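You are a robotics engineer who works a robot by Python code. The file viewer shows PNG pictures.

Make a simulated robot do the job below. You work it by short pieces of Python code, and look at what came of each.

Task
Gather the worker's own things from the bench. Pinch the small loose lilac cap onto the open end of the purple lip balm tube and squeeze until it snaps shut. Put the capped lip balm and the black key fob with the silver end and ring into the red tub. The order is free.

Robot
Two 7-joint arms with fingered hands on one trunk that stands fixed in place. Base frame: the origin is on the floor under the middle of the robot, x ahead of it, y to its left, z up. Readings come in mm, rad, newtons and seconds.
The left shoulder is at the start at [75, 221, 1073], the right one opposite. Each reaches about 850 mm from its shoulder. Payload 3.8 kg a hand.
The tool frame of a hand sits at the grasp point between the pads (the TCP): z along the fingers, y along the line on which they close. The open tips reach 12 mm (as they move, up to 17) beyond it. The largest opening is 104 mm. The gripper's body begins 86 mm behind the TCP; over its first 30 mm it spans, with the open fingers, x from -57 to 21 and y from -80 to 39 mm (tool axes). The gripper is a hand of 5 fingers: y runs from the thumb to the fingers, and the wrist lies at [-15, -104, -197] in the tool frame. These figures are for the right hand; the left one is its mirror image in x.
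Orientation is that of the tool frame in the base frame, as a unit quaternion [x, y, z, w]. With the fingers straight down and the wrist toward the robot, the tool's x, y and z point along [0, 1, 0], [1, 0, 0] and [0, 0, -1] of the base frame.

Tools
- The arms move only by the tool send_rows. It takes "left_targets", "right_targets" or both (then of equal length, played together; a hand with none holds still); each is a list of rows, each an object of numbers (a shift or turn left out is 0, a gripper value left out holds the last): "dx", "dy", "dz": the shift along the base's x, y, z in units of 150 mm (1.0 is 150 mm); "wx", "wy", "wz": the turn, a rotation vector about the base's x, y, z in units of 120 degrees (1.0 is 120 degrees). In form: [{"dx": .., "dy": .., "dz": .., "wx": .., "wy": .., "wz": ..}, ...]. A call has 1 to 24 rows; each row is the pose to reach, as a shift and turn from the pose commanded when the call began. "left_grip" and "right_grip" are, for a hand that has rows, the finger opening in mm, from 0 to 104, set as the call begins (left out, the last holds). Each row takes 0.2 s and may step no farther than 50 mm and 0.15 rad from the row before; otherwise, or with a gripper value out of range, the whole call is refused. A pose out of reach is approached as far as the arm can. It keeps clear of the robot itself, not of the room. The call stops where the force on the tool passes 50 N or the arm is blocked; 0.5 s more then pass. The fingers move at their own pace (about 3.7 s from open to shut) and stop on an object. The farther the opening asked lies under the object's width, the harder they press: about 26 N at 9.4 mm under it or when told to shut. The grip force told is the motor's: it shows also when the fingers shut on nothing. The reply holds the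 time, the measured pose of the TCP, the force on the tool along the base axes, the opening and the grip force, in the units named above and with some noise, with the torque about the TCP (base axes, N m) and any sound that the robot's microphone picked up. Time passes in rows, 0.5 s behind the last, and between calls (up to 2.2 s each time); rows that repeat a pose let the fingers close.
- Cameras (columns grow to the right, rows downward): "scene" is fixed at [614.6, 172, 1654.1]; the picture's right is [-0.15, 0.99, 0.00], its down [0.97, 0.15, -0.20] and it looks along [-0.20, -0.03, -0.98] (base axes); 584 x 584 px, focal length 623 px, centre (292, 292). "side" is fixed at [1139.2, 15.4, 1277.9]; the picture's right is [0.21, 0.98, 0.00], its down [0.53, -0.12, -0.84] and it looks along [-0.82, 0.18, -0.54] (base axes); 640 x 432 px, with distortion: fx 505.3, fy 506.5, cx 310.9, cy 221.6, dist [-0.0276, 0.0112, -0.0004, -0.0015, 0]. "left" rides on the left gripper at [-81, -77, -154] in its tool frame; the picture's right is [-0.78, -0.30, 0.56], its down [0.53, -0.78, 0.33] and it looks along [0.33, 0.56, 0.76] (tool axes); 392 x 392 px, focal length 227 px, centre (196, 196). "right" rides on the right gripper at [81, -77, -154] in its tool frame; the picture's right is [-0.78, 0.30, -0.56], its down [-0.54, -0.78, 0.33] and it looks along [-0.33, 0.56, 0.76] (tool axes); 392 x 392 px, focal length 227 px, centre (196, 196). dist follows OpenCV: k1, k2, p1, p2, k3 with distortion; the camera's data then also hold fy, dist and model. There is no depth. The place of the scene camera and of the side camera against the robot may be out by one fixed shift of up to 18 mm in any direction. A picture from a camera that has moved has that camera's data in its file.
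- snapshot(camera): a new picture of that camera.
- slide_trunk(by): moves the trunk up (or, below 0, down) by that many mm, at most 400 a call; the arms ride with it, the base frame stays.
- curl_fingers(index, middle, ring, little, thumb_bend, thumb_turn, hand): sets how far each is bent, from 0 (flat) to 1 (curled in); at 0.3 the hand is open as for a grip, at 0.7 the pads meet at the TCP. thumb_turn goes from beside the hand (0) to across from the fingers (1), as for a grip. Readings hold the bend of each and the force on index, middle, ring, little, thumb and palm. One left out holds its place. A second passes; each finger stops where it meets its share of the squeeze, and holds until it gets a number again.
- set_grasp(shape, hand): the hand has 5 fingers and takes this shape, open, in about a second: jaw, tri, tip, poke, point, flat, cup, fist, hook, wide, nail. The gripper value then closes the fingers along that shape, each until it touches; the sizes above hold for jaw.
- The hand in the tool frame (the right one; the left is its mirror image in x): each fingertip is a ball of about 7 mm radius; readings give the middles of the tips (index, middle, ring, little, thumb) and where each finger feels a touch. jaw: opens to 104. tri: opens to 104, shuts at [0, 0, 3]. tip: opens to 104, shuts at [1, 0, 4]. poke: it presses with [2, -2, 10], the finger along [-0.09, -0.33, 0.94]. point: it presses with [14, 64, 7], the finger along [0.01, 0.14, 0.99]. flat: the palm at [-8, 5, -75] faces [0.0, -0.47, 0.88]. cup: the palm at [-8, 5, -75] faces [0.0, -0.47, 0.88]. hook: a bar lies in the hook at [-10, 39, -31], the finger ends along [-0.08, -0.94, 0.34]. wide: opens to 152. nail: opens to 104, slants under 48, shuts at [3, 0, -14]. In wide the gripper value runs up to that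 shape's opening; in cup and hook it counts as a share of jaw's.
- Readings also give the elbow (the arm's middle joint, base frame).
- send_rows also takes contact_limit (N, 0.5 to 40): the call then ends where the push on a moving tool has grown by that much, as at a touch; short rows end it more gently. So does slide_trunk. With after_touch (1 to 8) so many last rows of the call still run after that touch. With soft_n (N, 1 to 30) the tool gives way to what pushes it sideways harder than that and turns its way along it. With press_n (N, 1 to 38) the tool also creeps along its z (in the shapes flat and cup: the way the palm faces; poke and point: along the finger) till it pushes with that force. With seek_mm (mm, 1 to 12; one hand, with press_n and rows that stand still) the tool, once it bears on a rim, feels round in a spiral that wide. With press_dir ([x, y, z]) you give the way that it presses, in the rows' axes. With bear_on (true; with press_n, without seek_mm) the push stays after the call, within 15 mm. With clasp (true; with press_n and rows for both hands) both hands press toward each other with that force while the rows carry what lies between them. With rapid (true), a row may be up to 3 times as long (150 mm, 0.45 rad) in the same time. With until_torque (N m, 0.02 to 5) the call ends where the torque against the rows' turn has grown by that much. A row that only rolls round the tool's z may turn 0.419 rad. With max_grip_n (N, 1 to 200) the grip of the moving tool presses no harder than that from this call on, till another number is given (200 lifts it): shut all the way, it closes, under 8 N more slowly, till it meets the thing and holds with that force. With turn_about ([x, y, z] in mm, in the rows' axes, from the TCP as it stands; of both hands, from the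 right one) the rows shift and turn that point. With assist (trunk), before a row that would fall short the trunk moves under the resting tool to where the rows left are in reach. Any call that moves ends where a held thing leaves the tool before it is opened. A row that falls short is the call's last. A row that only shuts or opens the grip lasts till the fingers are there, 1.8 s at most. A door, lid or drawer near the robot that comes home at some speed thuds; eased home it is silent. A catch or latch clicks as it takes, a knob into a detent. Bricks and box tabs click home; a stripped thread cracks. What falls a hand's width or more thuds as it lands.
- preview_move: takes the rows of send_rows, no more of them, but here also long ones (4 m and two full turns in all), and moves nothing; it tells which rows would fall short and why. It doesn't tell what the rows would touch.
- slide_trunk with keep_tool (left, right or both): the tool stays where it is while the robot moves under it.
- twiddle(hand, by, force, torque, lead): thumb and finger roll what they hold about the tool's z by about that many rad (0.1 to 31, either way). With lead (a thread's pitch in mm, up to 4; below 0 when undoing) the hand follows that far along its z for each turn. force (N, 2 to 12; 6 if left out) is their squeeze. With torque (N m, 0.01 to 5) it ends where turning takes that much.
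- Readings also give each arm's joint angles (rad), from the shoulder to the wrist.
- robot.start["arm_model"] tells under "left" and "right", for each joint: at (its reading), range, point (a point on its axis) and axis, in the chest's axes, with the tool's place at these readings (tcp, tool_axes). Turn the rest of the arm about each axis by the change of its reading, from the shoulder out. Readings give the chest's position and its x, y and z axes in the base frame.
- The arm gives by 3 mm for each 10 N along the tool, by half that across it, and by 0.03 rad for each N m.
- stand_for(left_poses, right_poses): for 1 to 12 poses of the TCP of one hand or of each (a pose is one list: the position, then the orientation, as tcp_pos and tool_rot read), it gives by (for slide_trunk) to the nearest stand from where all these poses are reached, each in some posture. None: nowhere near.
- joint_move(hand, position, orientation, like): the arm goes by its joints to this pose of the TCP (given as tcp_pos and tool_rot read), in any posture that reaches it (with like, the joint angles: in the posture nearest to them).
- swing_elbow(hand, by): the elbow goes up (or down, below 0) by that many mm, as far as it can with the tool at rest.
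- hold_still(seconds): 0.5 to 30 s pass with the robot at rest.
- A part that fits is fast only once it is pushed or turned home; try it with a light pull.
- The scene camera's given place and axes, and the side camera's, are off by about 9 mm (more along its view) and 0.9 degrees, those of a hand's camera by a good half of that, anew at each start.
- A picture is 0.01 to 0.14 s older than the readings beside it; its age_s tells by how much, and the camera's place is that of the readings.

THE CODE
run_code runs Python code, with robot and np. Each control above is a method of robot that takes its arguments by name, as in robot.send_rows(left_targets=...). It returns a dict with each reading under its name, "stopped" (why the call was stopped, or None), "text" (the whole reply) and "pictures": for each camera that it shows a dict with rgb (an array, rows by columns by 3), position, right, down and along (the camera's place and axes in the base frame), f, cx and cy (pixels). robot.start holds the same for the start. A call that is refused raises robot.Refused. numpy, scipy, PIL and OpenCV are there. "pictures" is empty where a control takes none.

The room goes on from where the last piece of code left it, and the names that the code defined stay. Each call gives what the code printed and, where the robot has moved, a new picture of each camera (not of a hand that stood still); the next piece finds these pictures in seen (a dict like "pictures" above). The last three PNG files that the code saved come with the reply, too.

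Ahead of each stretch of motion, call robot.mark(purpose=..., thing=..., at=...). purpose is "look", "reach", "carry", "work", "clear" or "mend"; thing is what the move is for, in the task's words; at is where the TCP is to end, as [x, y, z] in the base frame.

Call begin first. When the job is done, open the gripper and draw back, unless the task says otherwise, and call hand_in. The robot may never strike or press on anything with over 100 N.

Request:
begin()

```text
The code runs in /workdir/runs/start0.
t: 0.0
left_tcp_pos: [472.0, 364.2, 1085.3]
left_tool_rot: [0.707, 0.707, 0.0, 0.0]
left_contact_force: [-0.5, 0.0, 0.2]
left_ft_torque: [0.01, -0.01, 0.01]
left_grip_width: 103.8
left_gripper_force: 0.1
left_shape: jaw
left_bend: [0.3, 0.3, 0.3, 0.3, 0.3, 0.97]
left_finger forces: [0.0, 0.0, 0.1, 0.0, 0.1, 0.1]
left_fingertips: [[-6.5, 58.0, 3.1], [10.6, 59.5, 3.1], [27.8, 60.0, 0.5], [42.4, 57.4, -19.2], [0.3, -59.2, 2.7]]
left_joint angles: [1.166, 1.093, -0.073, 1.972, 1.218, -1.957, 0.421]
left_elbow: [205.6, 478.4, 1016.4]
right_tcp_pos: [416.4, -110.1, 1037.8]
right_tool_rot: [0.707, 0.707, 0.0, 0.0]
right_contact_force: [0.3, -0.8, -0.2]
right_ft_torque: [-0.02, 0.0, -0.01]
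right_grip_width: 103.9
right_gripper_force: 0.0
right_shape: jaw
right_bend: [0.3, 0.3, 0.3, 0.3, 0.3, 0.97]
right_finger forces: [0.0, 0.0, 0.0, 0.1, 0.0, 0.0]
right_fingertips: [[6.3, 57.7, 3.7], [-11.3, 58.8, 4.3], [-28.0, 59.1, 0.0], [-42.8, 56.5, -19.0], [-0.7, -58.8, 2.5]]
right_joint angles: [1.681, 0.763, -0.853, 2.325, 1.246, -2.011, 1.292]
right_elbow: [300.5, -407.5, 1067.1]
trunk travel left (down, up): [-159.0, 297.0]
chest position: [37.9, -0.7, 1081.9]
chest axes: [[0.9733, 0.0, -0.2294], [0.0, 1.0, -0.0001], [0.2294, 0.0001, 0.9733]]
at 0 s; pictures: scene, right, left, side
```

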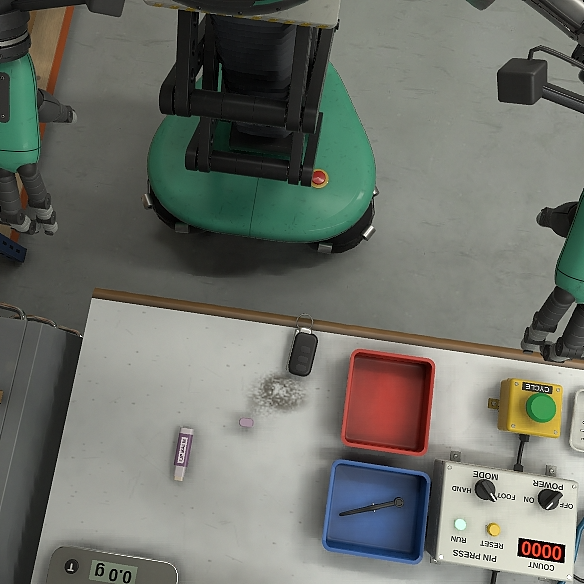

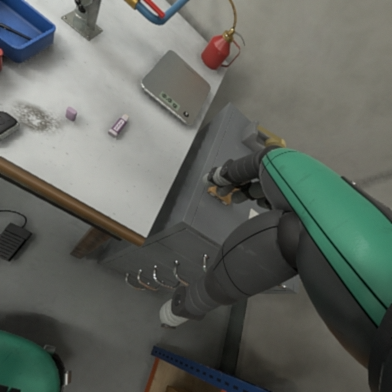

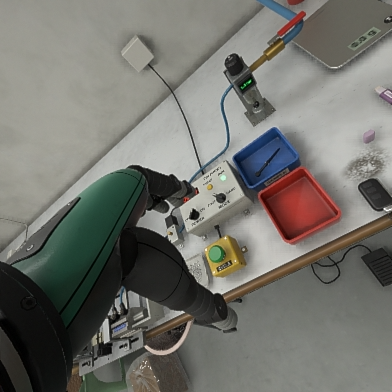

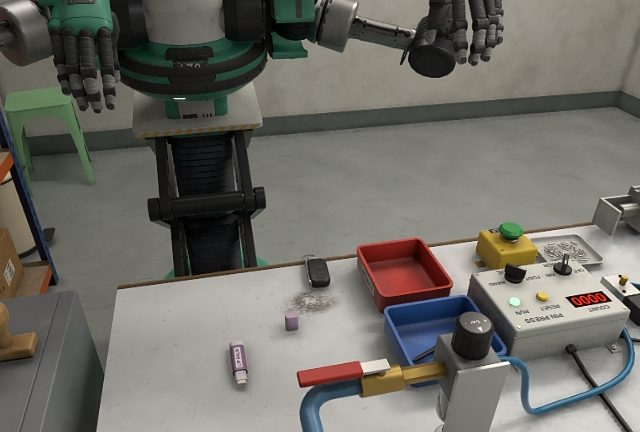

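```python
from PIL import Image
import json
S=robot.start
print(S.keys())
P=S['pictures']
for k,v in P.items():
    print(k,{a:(b if a!='rgb' else b.shape) for a,b in v.items()})
def crop(p,box,s,name):
    im=Image.fromarray(p['rgb'] if isinstance(p,dict) else p).crop(box)
    im=im.resize((im.width*s,im.height*s),Image.BICUBIC); im.save(name)
crop(P['scene'],(150,300,350,500),5,'a.png')
crop(P['side'],(210,240,370,400),6,'b.png')
crop(P['right'],(0,80,150,170),6,'c.png')
print(S['arm_model'])
```

```text
dict_keys(['stopped', 'text', 't', 'left_tcp_pos', 'left_tool_rot', 'left_contact_force', 'left_ft_torque', 'left_grip_width', 'left_gripper_force', 'left_shape', 'left_bend', 'left_finger forces', 'left_fingertips', 'left_joint angles', 'left_elbow', 'right_tcp_pos', 'right_tool_rot', 'right_contact_force', 'right_ft_torque', 'right_grip_width', 'right_gripper_force', 'right_shape', 'right_bend', 'right_finger forces', 'right_fingertips', 'right_joint angles', 'right_elbow', 'trunk travel left (down, up)', 'chest position', 'chest axes', 'pictures', 'arm_model'])
scene {'position': array([ 614.6,  172. , 1654.1]), 'right': array([-0.1517,  0.9884,  0.    ]), 'down': array([ 0.9688,  0.1487, -0.1982]), 'along': array([-0.1959, -0.0301, -0.9802]), 'f': 623.2, 'cx': 292.0, 'cy': 292.0, 'age_s': 0.042, 'rgb': (584, 584, 3)}
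right {'position': array([ 339.2,  -29.1, 1191. ]), 'right': array([ 0.2965, -0.7752,  0.5578]), 'down': array([-0.7763, -0.5358, -0.332 ]), 'along': array([ 0.5562, -0.3346, -0.7607]), 'f': 227.0, 'cx': 196.0, 'cy': 196.0, 'age_s': 0.043, 'rgb': (392, 392, 3)}
left {'position': array([ 395.5,  284.2, 1239.7]), 'right': array([-0.2971, -0.7766, -0.5556]), 'down': array([-0.7767,  0.535 , -0.3325]), 'along': array([ 0.5555,  0.3328, -0.7621]), 'f': 227.0, 'cx': 196.0, 'cy': 196.0, 'age_s': 0.041, 'rgb': (392, 392, 3)}
side {'position': array([1139.2,   15.4, 1277.9]), 'right': array([0.2123, 0.9772, 0.    ]), 'down': array([ 0.5294, -0.115 , -0.8405]), 'along': array([-0.8214,  0.1784, -0.5418]), 'f': 505.3, 'cx': 310.9, 'cy': 221.6, 'fy': 506.5, 'dist': array([-0.0276,  0.0112, -0.0004, -0.0015,  0.    ]), 'model': 'radial', 'age_s': 0.091, 'rgb': (432, 640, 3)}
{'left': {'at': [1.16536, 1.09205, -0.07278, 1.97187, 1.21824, -1.95686, 0.41975], 'range': [[-1.15192, 2.96706], [-0.40143, 2.56563], [-2.56563, 2.56563], [0.03491, 2.51327], [-2.86234, 2.86234], [-2.00713, 2.00713], [-3.00197, 3.00197]], 'point': [[39.6, 152.0, 0.2], [39.6, 221.0, 0.2], [76.7, 298.8, -15.7], [176.7, 479.2, -26.4], [219.8, 463.4, 72.4], [275.8, 379.2, 271.2], [318.1, 379.2, 236.1]], 'axis': [[0.0, -1.0, -0.0001], [0.3942, 0.0, 0.919], [-0.4233, -0.8876, 0.1815], [0.7849, -0.4594, -0.4158], [-0.2513, 0.3775, -0.8913], [-0.2605, -0.9132, -0.3133], [-0.7689, 0.0, 0.6393]], 'slides': [False, False, False, False, False, False, False], 'tcp': [422.7, 364.2, 103.2], 'tool_axes': [[-0.0001, 1.0, -0.0001], [0.9733, 0.0001, 0.2293], [0.2293, -0.0001, -0.9733]]}, 'right': {'at': [1.68023, 0.76306, -0.85364, 2.3253, 1.24582, -2.0101, 1.29119], 'range': [[-1.15192, 2.96706], [-0.40143, 2.56563], [-2.56563, 2.56563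], [0.03491, 2.51327], [-2.86234, 2.86234], [-2.00713, 2.00713], [-3.00197, 3.00197]], 'point': [[39.7, -152.1, 0.2], [39.7, -221.2, 0.2], [102.6, -281.7, 7.1], [262.6, -406.9, 44.3], [269.6, -319.4, 109.0], [232.3, -125.3, 212.4], [274.6, -125.3, 177.2]], 'axis': [[0.0, -1.0, -0.0001], [0.1096, 0.0001, -0.994], [0.7184, -0.6911, 0.0791], [-0.5341, -0.4751, 0.6993], [-0.1672, 0.8702, 0.4634], [0.6148, -0.2754, 0.739], [0.7687, -0.0003, -0.6396]], 'slides': [False, False, False, False, False, False, False], 'tcp': [379.1, -110.4, 44.3], 'tool_axes': [[-0.0001, 1.0, -0.0006], [0.9734, 0.0002, 0.229], [0.229, -0.0006, -0.9734]]}}
at 0 s; pictures: a.png, b.png, c.png
```

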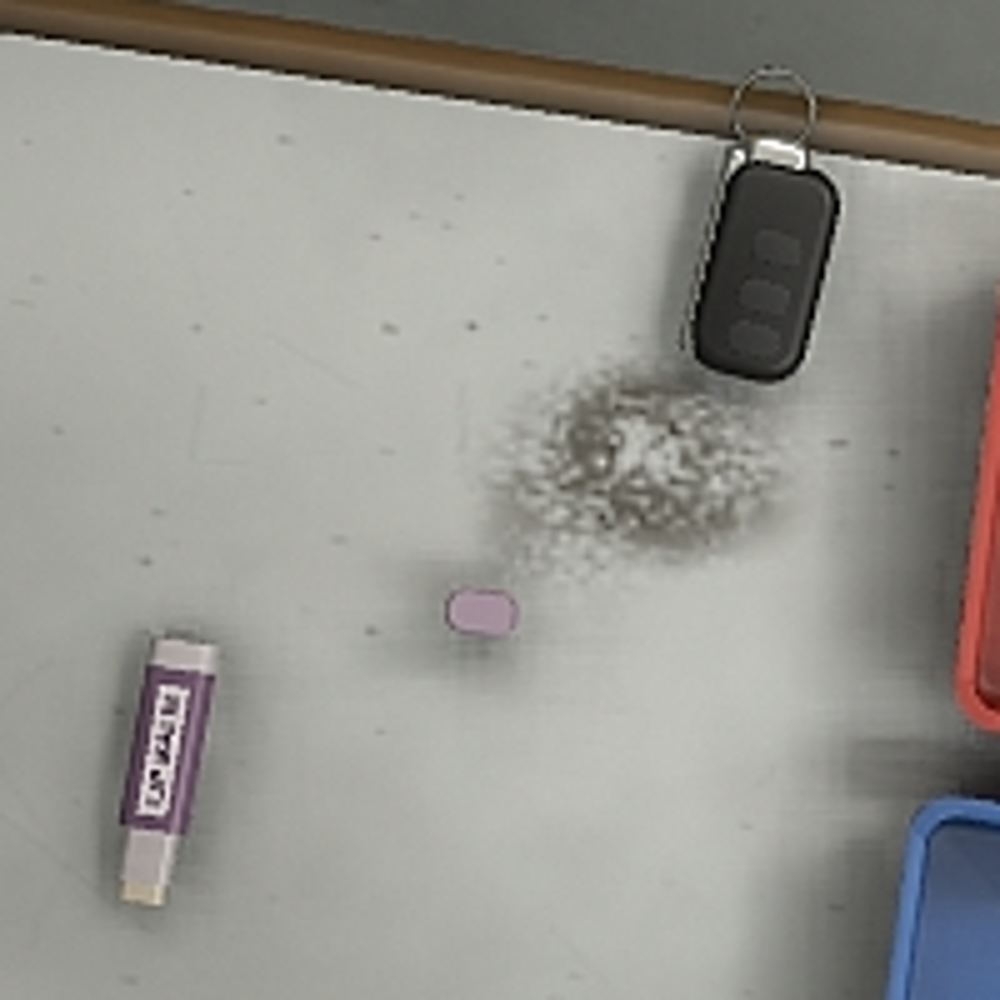

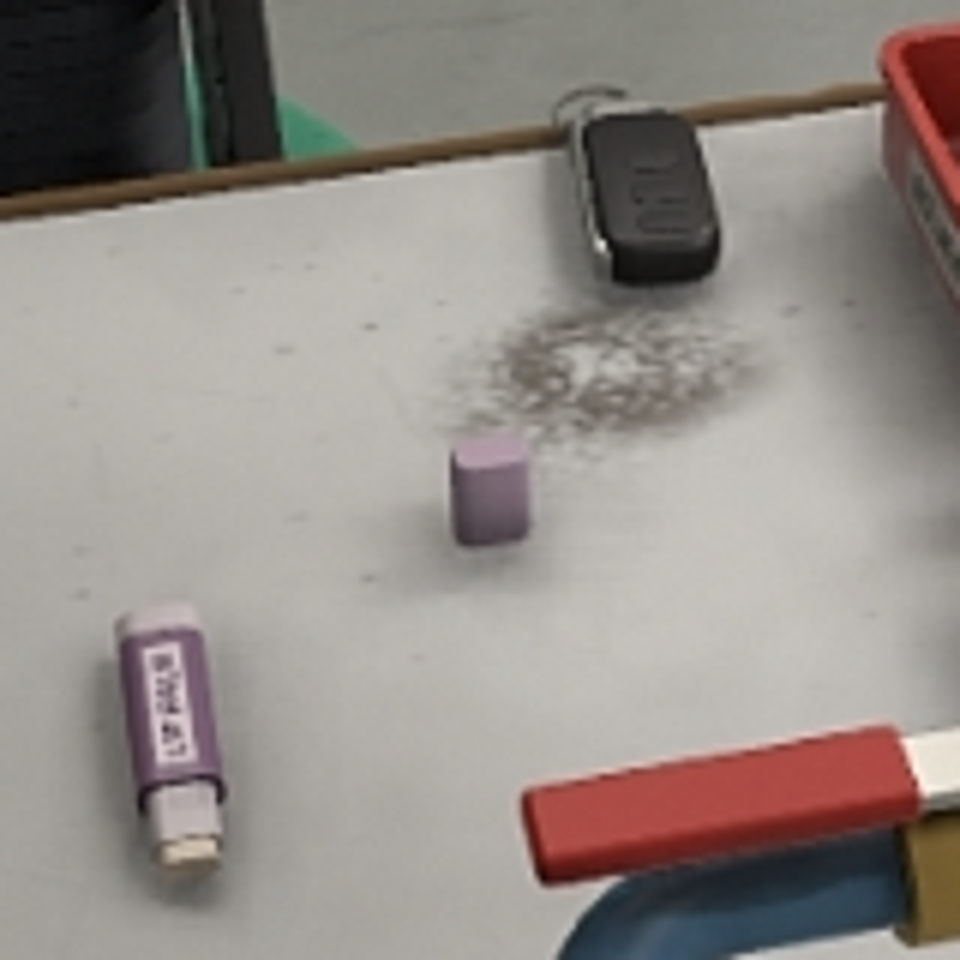

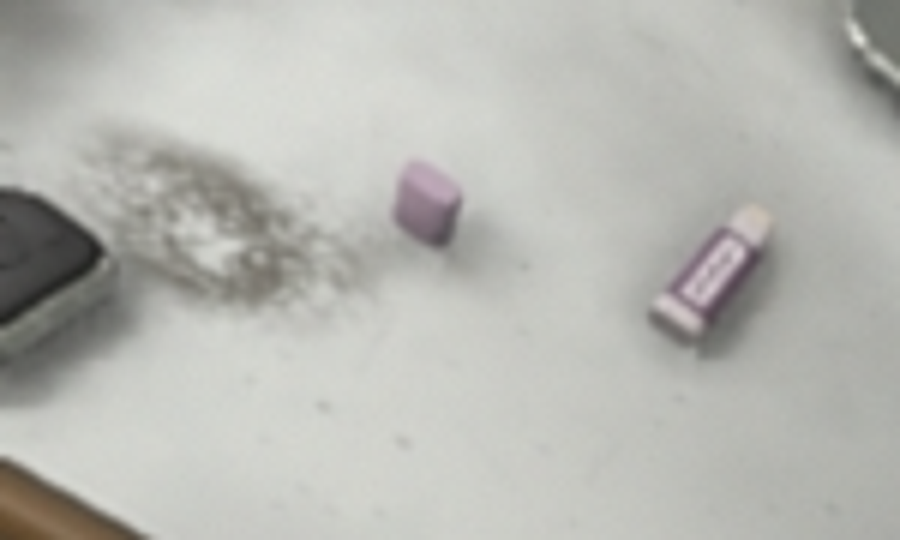

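```python
import cv2
from scipy.spatial.transform import Rotation as Rot
from scipy.optimize import least_squares
np.set_printoptions(precision=3,suppress=True,linewidth=150)
def avg(cam,n=8):
    ims=[]
    for i in range(n):
        r=robot.snapshot(camera=cam); p=r['pictures'][cam]; ims.append(p['rgb'].astype(float))
    p=dict(p); p['rgb']=np.clip(np.mean(ims,0)+.5,0,255).astype(np.uint8); return p
r=robot.snapshot(camera='scene'); print(r['text'])
A0={c:avg(c,6) for c in ['scene','side','left','right']}
print(robot.snapshot(camera='scene')['text'])
crop(A0['scene'],(160,405,270,495),10,'a.png')
crop(A0['side'],(215,300,315,400),10,'b.png')
crop(A0['left'],(252,70,392,250),6,'c.png')
```

```text
taken
taken
at 0 s; pictures: a.png, b.png, c.png
```

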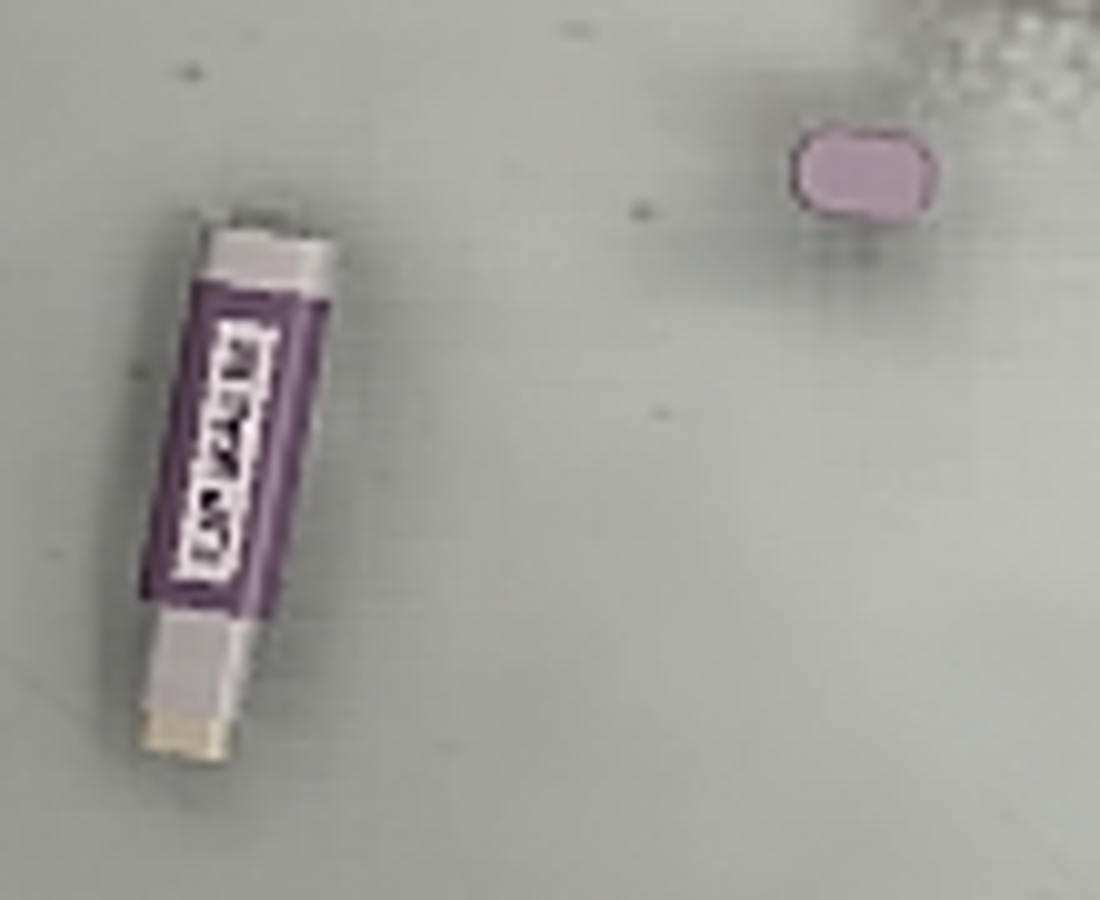

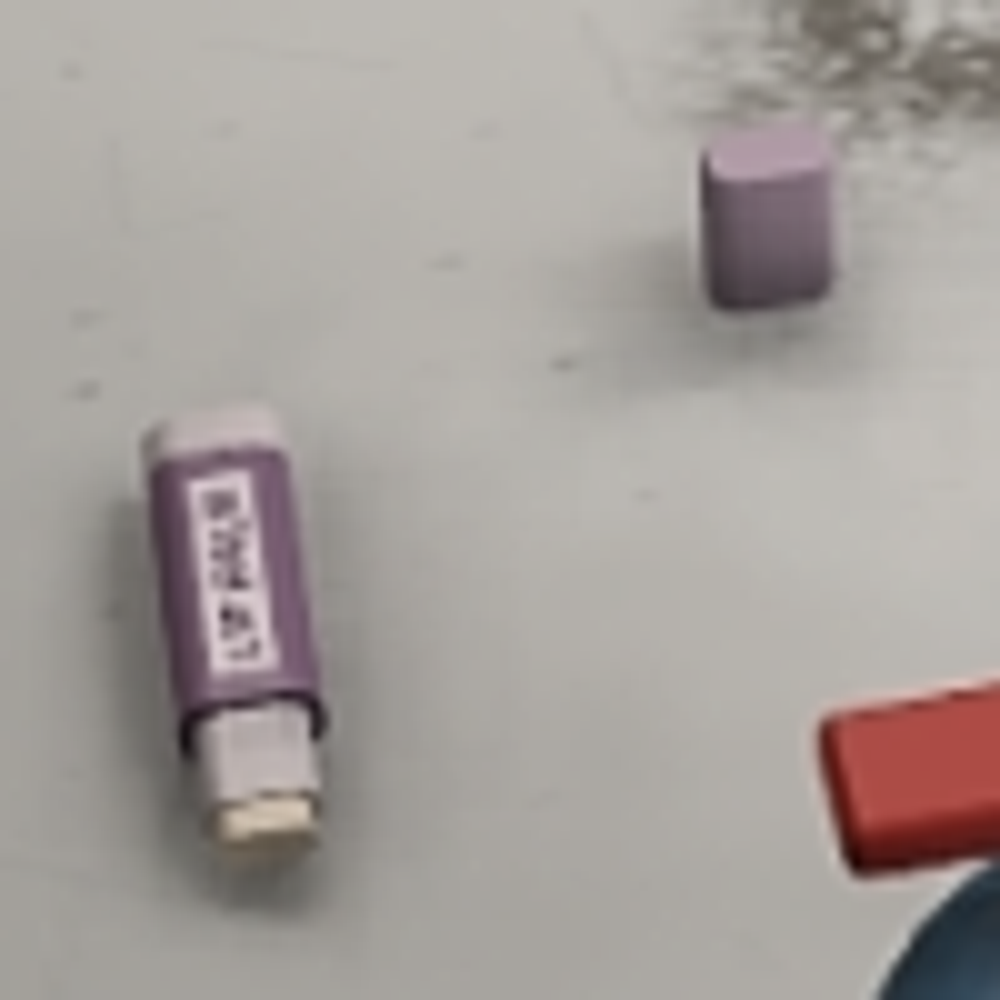

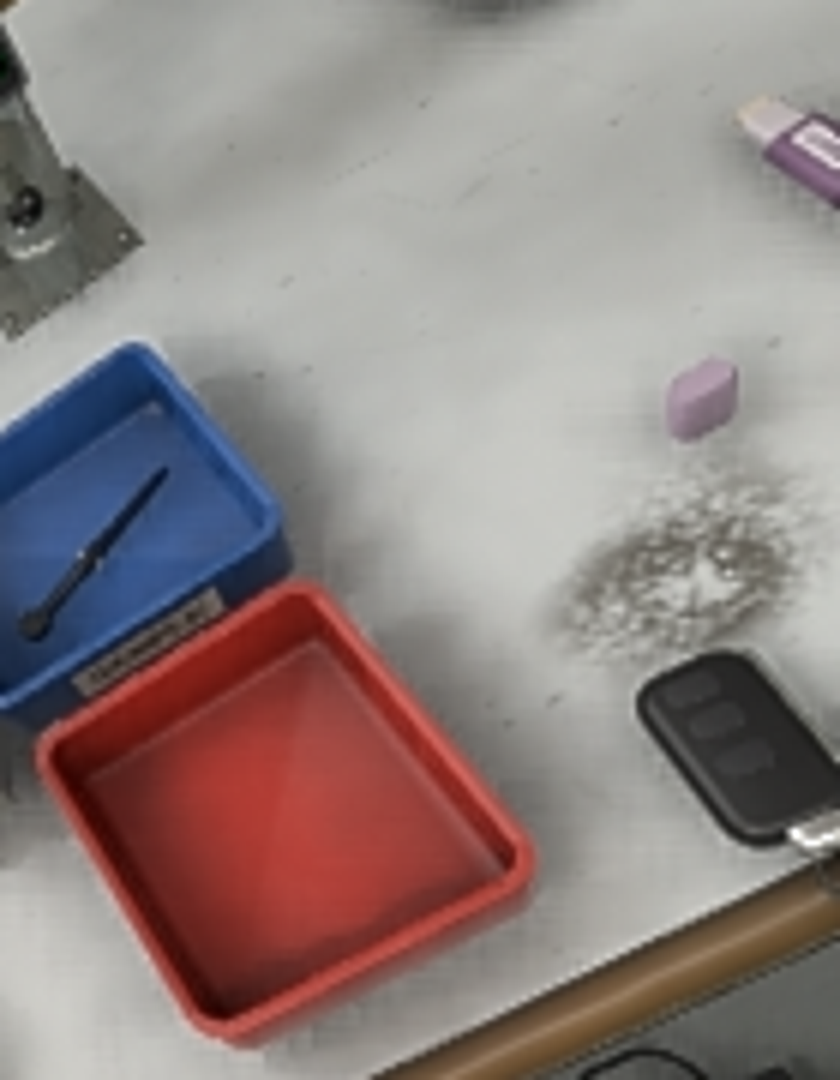

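```python
crop(A0['scene'],(320,330,584,584),4,'a.png')
crop(A0['side'],(340,200,640,400),4,'b.png')
crop(A0['left'],(160,120,350,290),6,'c.png')
```

```text
at 0 s; pictures: a.png, b.png, c.png
```

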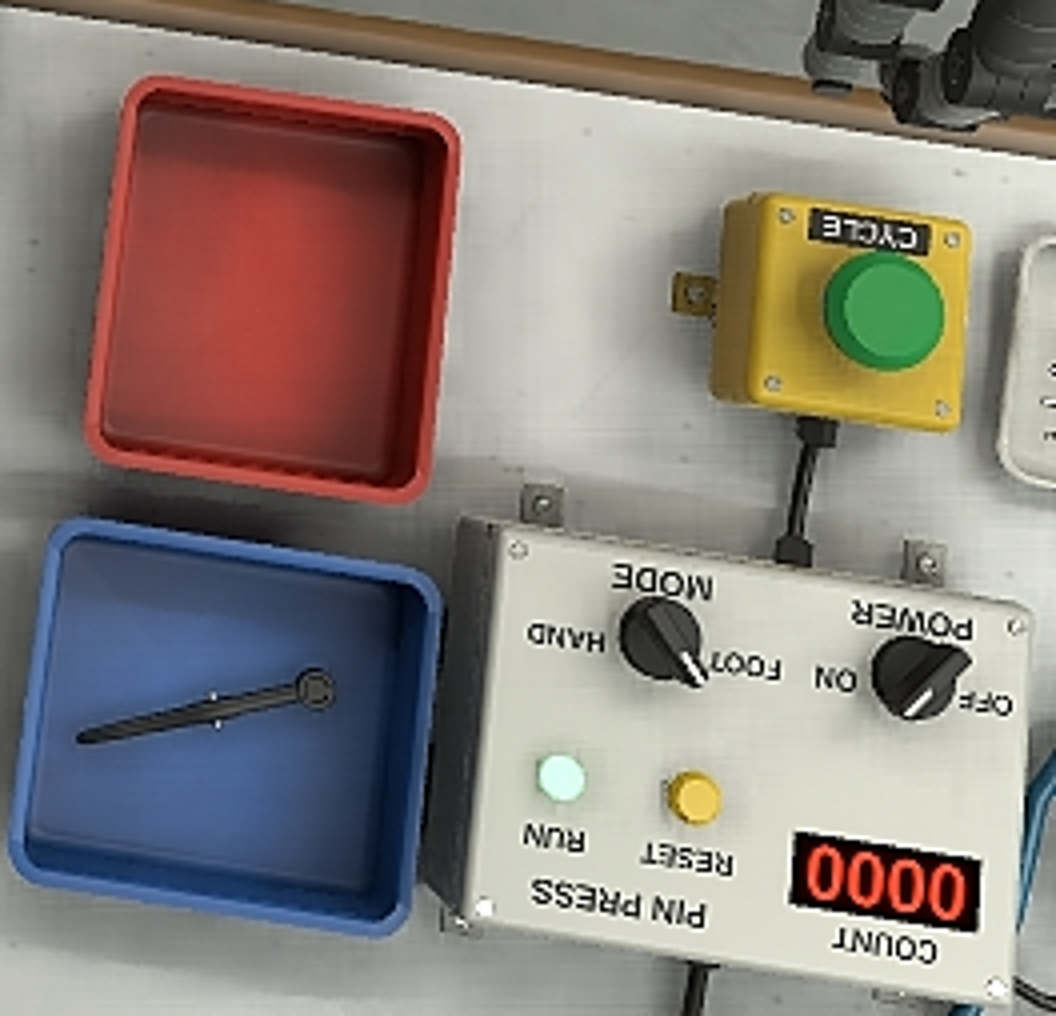

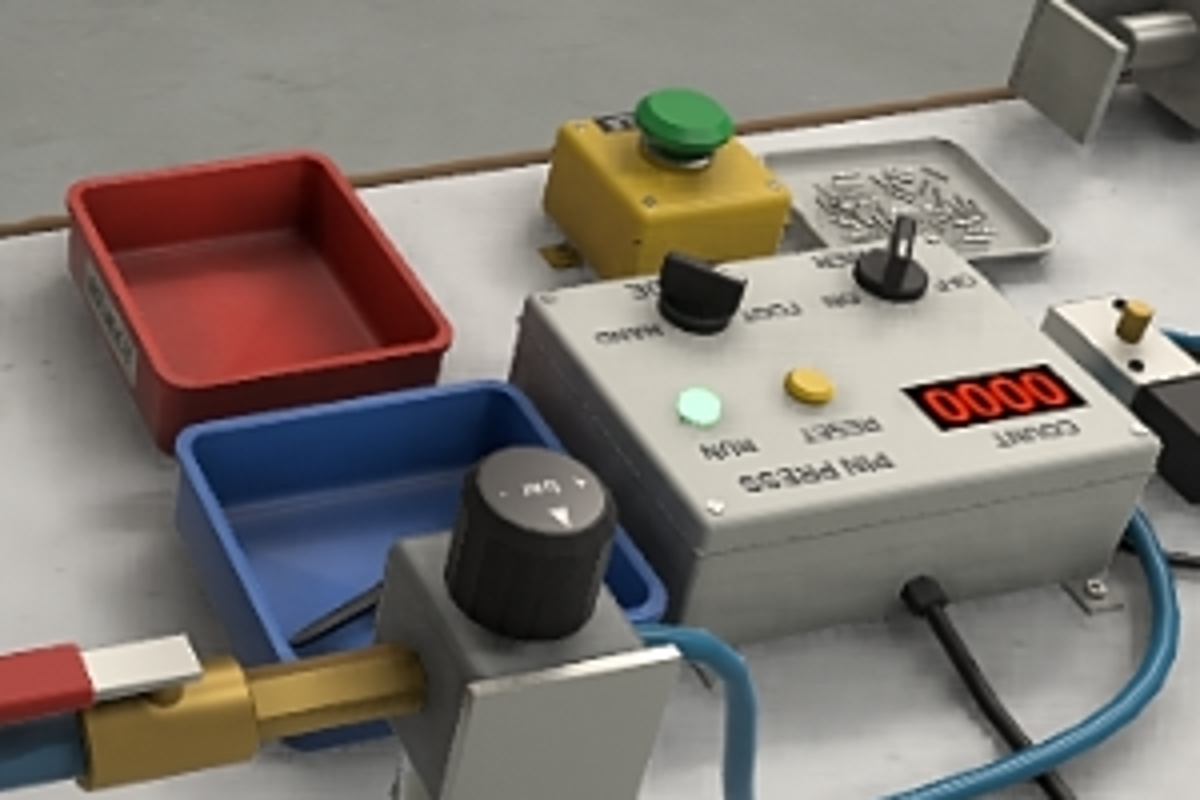

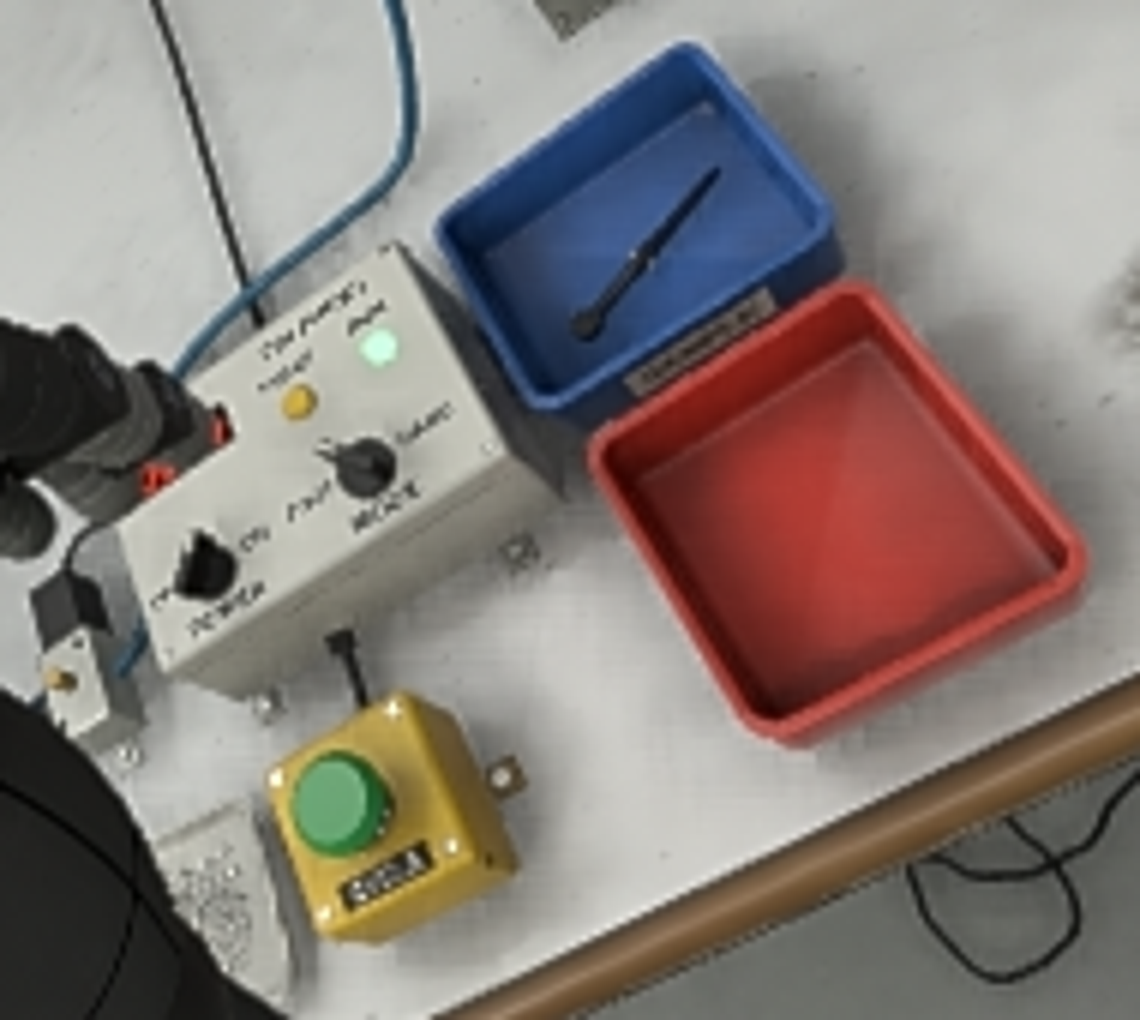

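```python
crop(A0['scene'],(20,270,270,584),4,'a.png')
crop(A0['side'],(90,260,290,432),5,'b.png')
crop(A0['right'],(0,20,240,260),5,'c.png')
```

```text
at 0 s; pictures: a.png, b.png, c.png
```

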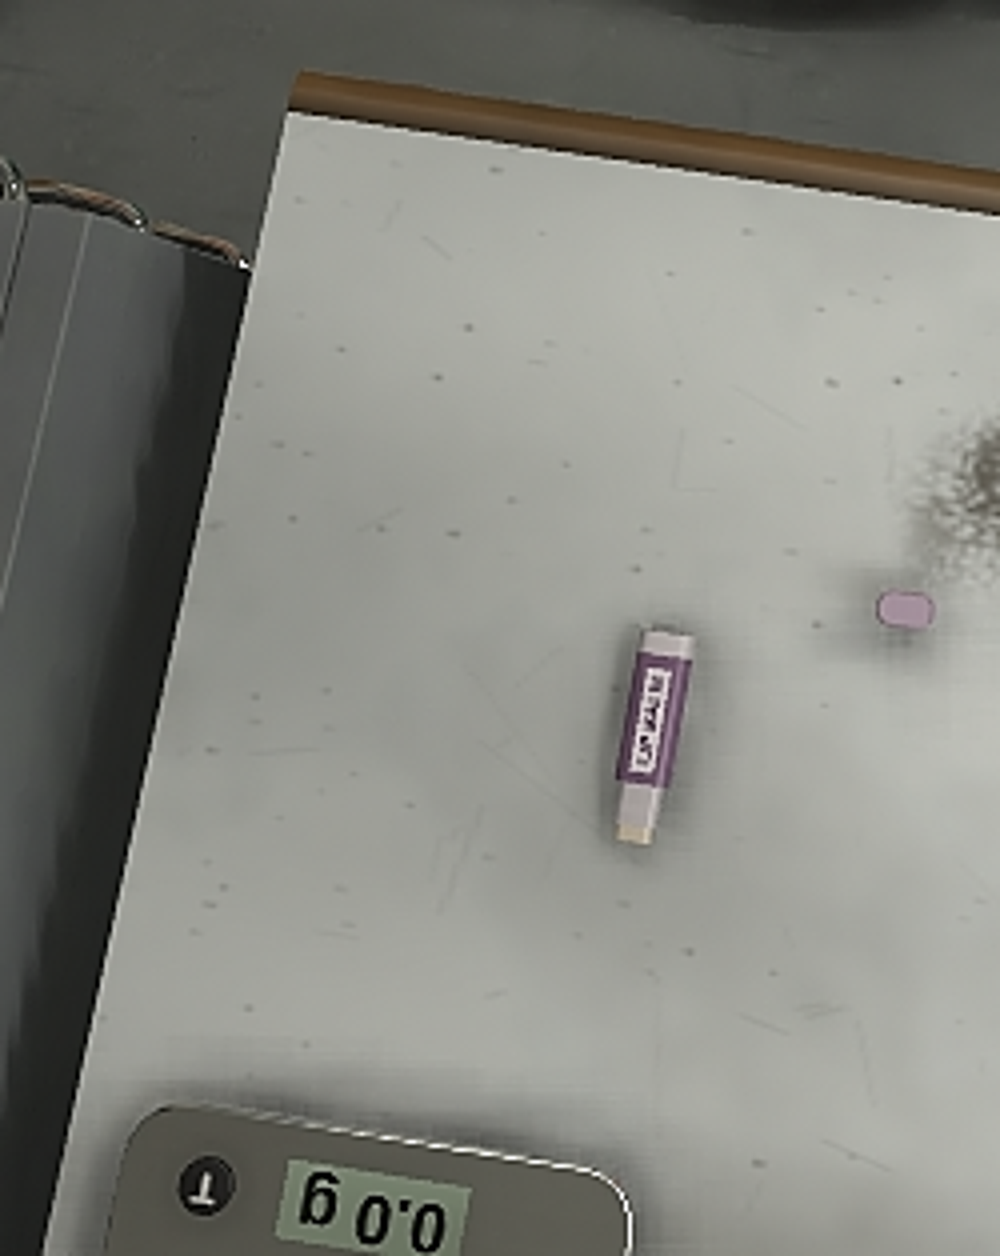

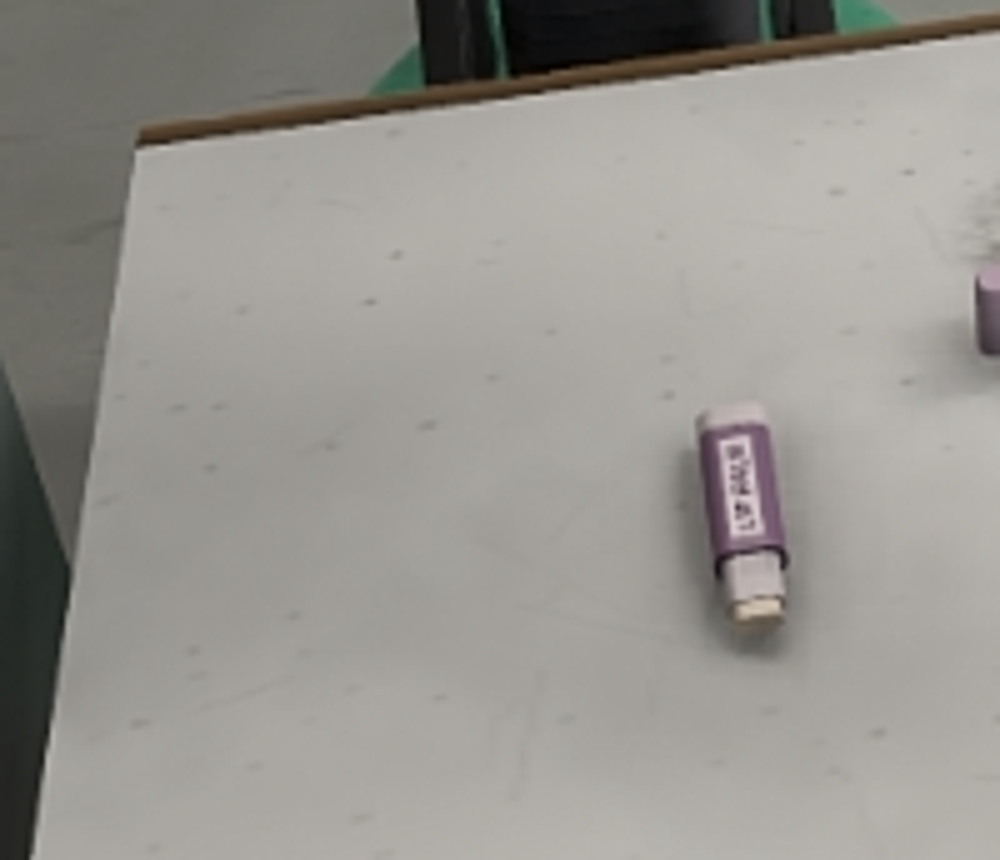

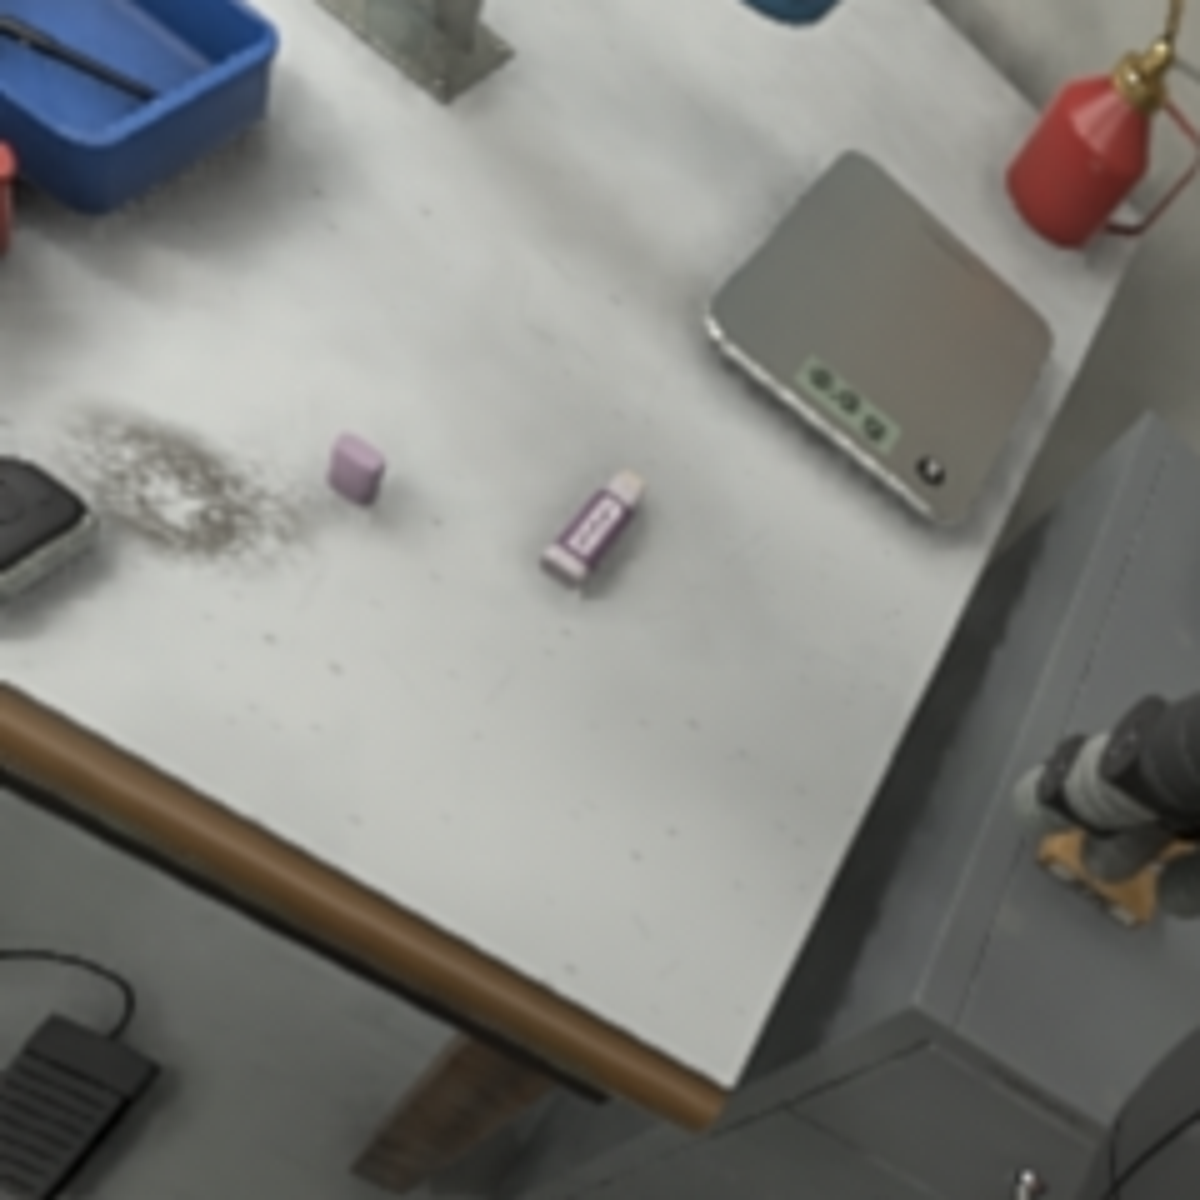

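```python
CAM=['scene','side','left','right']
off={c:np.zeros(6) for c in CAM}
def camRT(p,c,o=None):
    o=off[c] if o is None else o
    R=np.array([p['right'],p['down'],p['along']]).T
    u,_,vt=np.linalg.svd(R); R=u@vt
    return R@Rot.from_rotvec(o[3:]).as_matrix(), np.array(p['position'])+R@o[:3]
def proj(p,c,X,o=None):
    R,t=camRT(p,c,o); Y=(np.atleast_2d(X)-t)@R
    x=Y[:,0]/Y[:,2]; y=Y[:,1]/Y[:,2]
    if 'dist' in p:
        k1,k2,p1,p2,k3=p['dist']; r2=x*x+y*y; f=1+k1*r2+k2*r2**2
        x,y=x*f+2*p1*x*y+p2*(r2+2*x*x), y*f+p1*(r2+2*y*y)+2*p2*x*y
    return np.stack([p['f']*x+p['cx'],p.get('fy',p['f'])*y+p['cy']],1)
def ray(p,c,uv):
    R,t=camRT(p,c)
    K=np.array([[p['f'],0,p['cx']],[0,p.get('fy',p['f']),p['cy']],[0,0,1]])
    n=cv2.undistortPoints(np.array([[uv]],float),K,np.array(p.get('dist',np.zeros(5))))[0,0]
    d=R@np.array([n[0],n[1],1]); return t,d/np.linalg.norm(d)
def onz(p,c,uv,z):
    t,d=ray(p,c,uv); return t+d*(z-t[2])/d[2]
def tri(obs):
    Am=np.zeros((3,3));b=np.zeros(3)
    for p,c,uv in obs:
        t,d=ray(p,c,uv); M=np.eye(3)-np.outer(d,d); Am+=M;b+=M@t
    X=np.linalg.solve(Am,b)
    return X,[proj(p,c,X)[0]-uv for p,c,uv in obs]
V={c:(A0[c],c) for c in CAM}
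def q(x0,y0,s): return lambda u,v:(x0+u/s,y0+v/s)
sa=q(320,330,4); sb=q(340,200,4); lc=q(160,120,6); s2=q(20,270,4); b2=q(90,260,5); r2=q(0,20,5)
L={
'cap':dict(scene=(246.5,422.5),side=(291.8,315.3),right=(72,110.3),left=(370,133.5)),
'T1':dict(scene=(224.1,426.1),side=(271.3,336.3),right=(87.5,124.3),left=(380.8,127)),
'T2':dict(scene=(244.4,365.2),side=(271.8,294.5),right=(53.8,147.7)),
'T3':dict(scene=(228,365.8),side=(257.3,298.3),right=(67.2,153.7)),
'T4':dict(scene=(317.8,388.6),side=(341.8,291.8),left=(344.5,186.5)),
'T5':dict(scene=(328.6,390.6),side=(351.7,290.3),left=(336.8,190.3)),
'label':dict(scene=(182.5,450),side=(238.3,357.3),right=(119.3,125.3)),
'Tcorner':dict(scene=s2(287,112),side=b2(136,150),right=r2(734,1088)),
'T6':dict(scene=s2(469,327),side=b2(396,255),right=r2(673,832)),
'T7':dict(scene=s2(437,377),side=b2(370,302)),
'T8':dict(scene=s2(453,534),side=b2(428,426),right=r2(692,723)),
'T9':dict(scene=s2(496,170),side=b2(394,133),right=r2(570,968)),
'T10':dict(scene=s2(689,951),side=b2(879,733)),
'T11':dict(scene=s2(636,569),side=b2(668,396),right=r2(567,632)),
'tare':dict(scene=s2(207,1186),right=r2(931,470)),
'run':dict(scene=sa(562,777),side=sb(699,406),left=lc(378,347)),
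'reset':dict(scene=sa(696,799),side=sb(811,382),left=lc(297,400)),
'green':dict(scene=sa(890,311),side=sb(686,108),left=lc(331,802)),
'scr1':dict(scene=sa(518,550),side=sb(547,298),left=lc(489,448)),
'scr2':dict(scene=sa(484,907),side=sb(715,507),left=lc(384,249)),
'scr3':dict(scene=sa(996,988),side=sb(1138,429)),
'scr4':dict(scene=sa(772,384),side=sb(649,202),left=lc(393,708)),
'scr5':dict(scene=sa(942,409),side=sb(774,186),left=lc(276,778)),
'scr6':dict(scene=sa(786,215),side=sb(581,126),left=lc(452,846)),
'pin':dict(scene=sa(77,740),side=sb(291,641),left=lc(719,167)),
}
L['T6'].pop('right'); L['T7']['right']=r2(673,832); L['T6']['right']=r2(636,856)
KN=[] # known points: (view, X, uv, sigma_px)
ZT=[]
def bundle(verbose=True):
    global zt,PT
    names=list(L)
    X0=[tri([(V[v][0],V[v][1],np.array(uv)) for v,uv in L[n].items()])[0] for n in names]
    z0=np.mean([X0[i][2] for i,n in enumerate(names) if n[0]=='T'])
    x0=np.concatenate([np.concatenate([off[c] for c in CAM]),[z0],np.ravel(X0)])
    def f(x):
        o={c:x[6*i:6*i+6] for i,c in enumerate(CAM)}; X=x[25:].reshape(-1,3); r=[]
        for c in CAM:
            sp,sr=(11,0.011) if c in('scene','side') else (3.2,0.006)
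            r+=list(o[c][:3]/sp)+list(o[c][3:]/sr)
        for n,Xi in zip(names,X):
            for v,uv in L[n].items():
                p,c=V[v]; r+=list((proj(p,c,Xi,o[c])[0]-uv)/0.4)
            if n[0]=='T': r.append((Xi[2]-x[24])/0.2)
        for v,Xk,uv,s in KN:
            p,c=V[v]; r+=list((proj(p,c,Xk,o[c])[0]-uv)/s)
        for z,s in ZT: r.append((x[24]-z)/s)
        return np.array(r)
    s=least_squares(f,x0,loss='soft_l1',f_scale=2,x_scale='jac')
    for i,c in enumerate(CAM): off[c]=s.x[6*i:6*i+6]
    zt=s.x[24]; PT=dict(zip(names,s.x[25:].reshape(-1,3)))
    C=np.linalg.inv(s.jac.T@s.jac); sd=np.sqrt(np.diag(C))
    print('zt',zt,sd[24], 'sd first pt',sd[25:28]); print(off)
    if verbose:
        for n in names: print(n,PT[n].round(1),{v:(proj(*V[v],PT[n])[0]-uv).round(1).tolist() for v,uv in L[n].items()})
bundle()
```

```text
zt 749.4273490685489 6.848191106895866 sd first pt [4.031 3.249 6.603]
{'scene': array([-4.169,  7.43 , 26.202, -0.004, -0.008,  0.004]), 'side': array([ 3.381, 18.604,  0.976, -0.   ,  0.002,  0.003]), 'left': array([-3.476, -3.094, -7.121,  0.011, -0.001, -0.004]), 'right': array([-3.581,  1.944,  1.802, -0.001, -0.005, -0.004])}
cap [636.6 101.8 773. ] {'scene': [-0.3, -0.2], 'side': [-0.1, 0.0], 'right': [-0.1, 0.1], 'left': [-0.6, -0.1]}
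T1 [647.   70.9 749.4] {'scene': [0.1, 0.2], 'side': [0.2, 0.1], 'right': [0.0, 0.1], 'left': [0.5, -0.0]}
T2 [560.2  84.7 749.4] {'scene': [0.1, 0.0], 'side': [0.1, -0.1], 'right': [0.2, 0.1]}
T3 [564.3  61.9 749.4] {'scene': [-0.1, -0.1], 'side': [0.1, 0.0], 'right': [0.0, -0.1]}
T4 [577.2 191.  749.4] {'scene': [-0.1, 0.1], 'side': [0.0, -0.2], 'left': [0.1, 0.0]}
T5 [577.7 206.4 749.4] {'scene': [0.0, 0.2], 'side': [-0.2, 0.0], 'left': [-0.0, 0.3]}
label [685.8  21.8 761.1] {'scene': [0.1, -0.1], 'side': [-0.2, 0.1], 'right': [-0.1, -0.2]}
Tcorner [ 498.  -148.4  749.4] {'scene': [-0.2, 0.0], 'side': [-0.1, -0.1], 'right': [-0.4, -0.2]}
T6 [564.  -68.3 749.4] {'scene': [-0.1, 0.0], 'side': [0.2, -0.0], 'right': [0.1, 0.0]}
T7 [582.9 -75.7 749.4] {'scene': [0.1, -0.0], 'side': [-0.1, 0.1], 'right': [-0.1, -0.0]}
T8 [635.4 -59.1 749.4] {'scene': [0.2, -0.0], 'side': [-0.0, 0.1], 'right': [0.2, 0.1]}
T9 [507.5 -69.6 749.4] {'scene': [0.0, -0.0], 'side': [0.2, 0.1], 'right': [0.2, 0.2]}
T10 [759.2  46.7 749.4] {'scene': [0.1, 0.1], 'side': [-0.1, -0.1]}
T11 [637.8   5.6 749.4] {'scene': [-0.1, 0.1], 'side': [0.0, -0.1], 'right': [-0.0, 0.0]}
tare [850.9 -92.2 768.6] {'scene': [-0.0, -0.0], 'right': [-0.1, -0.0]}
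run [717.9 387.5 813. ] {'scene': [0.0, -0.1], 'side': [0.1, 0.0], 'left': [0.2, -0.1]}
reset [717.9 428.2 815.4] {'scene': [0.1, 0.0], 'side': [-0.2, 0.1], 'left': [-0.3, -0.0]}
green [561.2 475.6 817.1] {'scene': [-0.1, -0.1], 'side': [0.1, 0.0], 'left': [-0.1, -0.1]}
scr1 [652.4 367.6 810.7] {'scene': [-0.1, -0.2], 'side': [0.3, 0.0], 'left': [0.1, -0.1]}
scr2 [759.5 368.1 811.3] {'scene': [0.1, -0.0], 'side': [-0.1, 0.0], 'left': [-0.2, -0.0]}
scr3 [759.  524.2 811.6] {'scene': [-0.1, -0.0], 'side': [0.1, -0.0]}
scr4 [589.  447.9 795.1] {'scene': [-0.0, 0.1], 'side': [0.0, -0.1], 'left': [0.1, 0.1]}
scr5 [588.7 503.6 793.8] {'scene': [0.1, 0.1], 'side': [-0.1, -0.0], 'left': [0.2, 0.1]}
scr6 [534.  448.1 794.7] {'scene': [0.0, 0.2], 'side': [-0.2, -0.0], 'left': [-0.1, 0.2]}
pin [737.1 242.3 757.6] {'scene': [-0.1, -0.2], 'side': [0.2, 0.1], 'left': [-0.1, -0.2]}
at 0 s; pictures: none, as the robot has not moved
```

```python
from PIL import ImageDraw
def pose(r,h): return np.array(r[h+'_tcp_pos'],float),Rot.from_quat(r[h+'_tool_rot'])
def tips(r,h):
    p,R=pose(r,h); return p+R.apply(np.array(r[h+'_fingertips']))
def over(p,c,box,s,name=None,pts=(),lines=(),rad=None):
    im=Image.fromarray(p['rgb']).crop(box); im=im.resize((im.width*s,im.height*s),Image.BICUBIC); d=ImageDraw.Draw(im)
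    for X in pts:
        u=(proj(p,c,X)[0]-box[:2])*s
        R,t=camRT(p,c); r=3 if rad is None else rad*p['f']/((X-t)@R[:,2])*s
        d.ellipse([u[0]-r,u[1]-r,u[0]+r,u[1]+r],outline=(255,0,0))
    for Ln in lines:
        u=(proj(p,c,np.array(Ln))-box[:2])*s; d.line([tuple(a) for a in u],fill=(0,255,0))
    if name: im.save(name)
    return im
def side_by(ims,name):
    W=sum(i.width for i in ims);H=max(i.height for i in ims); o=Image.new('RGB',(W,H));x=0
    for i in ims:o.paste(i,(x,0));x+=i.width
    o.save(name)
side_by([over(A0['scene'],'scene',(0,90,100,250),6,pts=tips(S,'right'),rad=7),over(A0['scene'],'scene',(504,195,584,375),6,pts=tips(S,'left'),rad=7)],'a.png')
side_by([over(A0['side'],'side',(40,20,130,125),7,pts=tips(S,'right'),rad=7),over(A0['side'],'side',(430,0,520,80),7,pts=tips(S,'left'),rad=7)],'b.png')
side_by([over(A0['right'],'right',(140,140,290,340),4,pts=tips(S,'right'),rad=7),over(A0['left'],'left',(110,150,260,350),4,pts=tips(S,'left'),rad=7)],'c.png')
sc=A0['scene'];sd_=A0['side']
t=q(160,405,10)
for n,uv,z in [('base L',t(205,225),756),('base R',t(335,240),756),('bodyL0',t(196,282),756),('bodyR0',t(330,300),756),('bodyL1',t(141,598),756),('bodyR1',t(273,620),756),('neckL0',t(160,607),757),('neckR0',t(255,622),757),('neckL1',t(145,705),757),('neckR1',t(238,720),757),('tipL',t(143,748),757),('tipR',t(228,762),757),('capL',t(793,170),773),('capR',t(937,180),773),('capN',t(868,129),773),('capF',t(862,219),773)]:
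    print(n,onz(sc,'scene',uv,z))
t=q(150,300,5)
for n,uv,z in [('fob a',t(728,165),763),('fob b',t(845,180),763),('fob c',t(802,385),763),('fob d',t(688,368),763),('ring',t(778,68),755)]:
    print(n,onz(sc,'scene',uv,z))
for a,b in [((135,88),(76,190)),((451,122),(318,155)),((420,492),(447,340)),((96,452),(165,387))]:
    print(tri([(sc,'scene',np.array(sa(*a))),(sd_,'side',np.array(sb(*b)))]))
print('fob btn',tri([(sc,'scene',np.array(t(765,297))),(sd_,'side',np.array((210+657/6,240+195/6))),(A0['left'],'left',np.array((252+717/6,70+721/6)))]))
```

```text
base L [657.363  12.712 756.   ]
base R [656.673  30.678 756.   ]
bodyL0 [665.029  12.892 756.   ]
bodyR0 [664.647  31.44  756.   ]
bodyL1 [707.159  13.199 756.   ]
bodyR1 [707.305  31.398 756.   ]
neckL0 [707.826  16.137 757.   ]
neckR0 [707.823  29.197 757.   ]
neckL1 [720.668  16.497 757.   ]
neckR1 [720.698  29.253 757.   ]
tipL [726.186  17.265 757.   ]
tipR [726.248  28.915 757.   ]
capL [637.664  92.583 773.   ]
capR [636.07  111.919 773.   ]
capN [630.836 101.664 773.   ]
capF [642.622 102.799 773.   ]
fob a [506.274 149.283 763.   ]
fob b [505.599 182.148 763.   ]
fob c [563.495 178.449 763.   ]
fob d [563.569 146.728 763.   ]
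ring [475.801 159.015 755.   ]
(array([523.72 , 231.872, 788.969]), [array([0.653, 0.312]), array([-0.604, -0.012])])
(array([518.969, 338.047, 786.616]), [array([0.433, 0.231]), array([-0.394,  0.012])])
(array([639.846, 339.498, 786.471]), [array([-0.558, -0.34 ]), array([ 0.576, -0.02 ])])
(array([642.64 , 231.819, 787.125]), [array([-1.585, -0.831]), array([1.648, 0.008])])
fob btn (array([541.456, 164.492, 763.776]), [array([-0.292,  0.166]), array([ 0.344, -0.066]), array([0.238, 0.104])])
at 0 s; pictures: a.png, b.png, c.png
```

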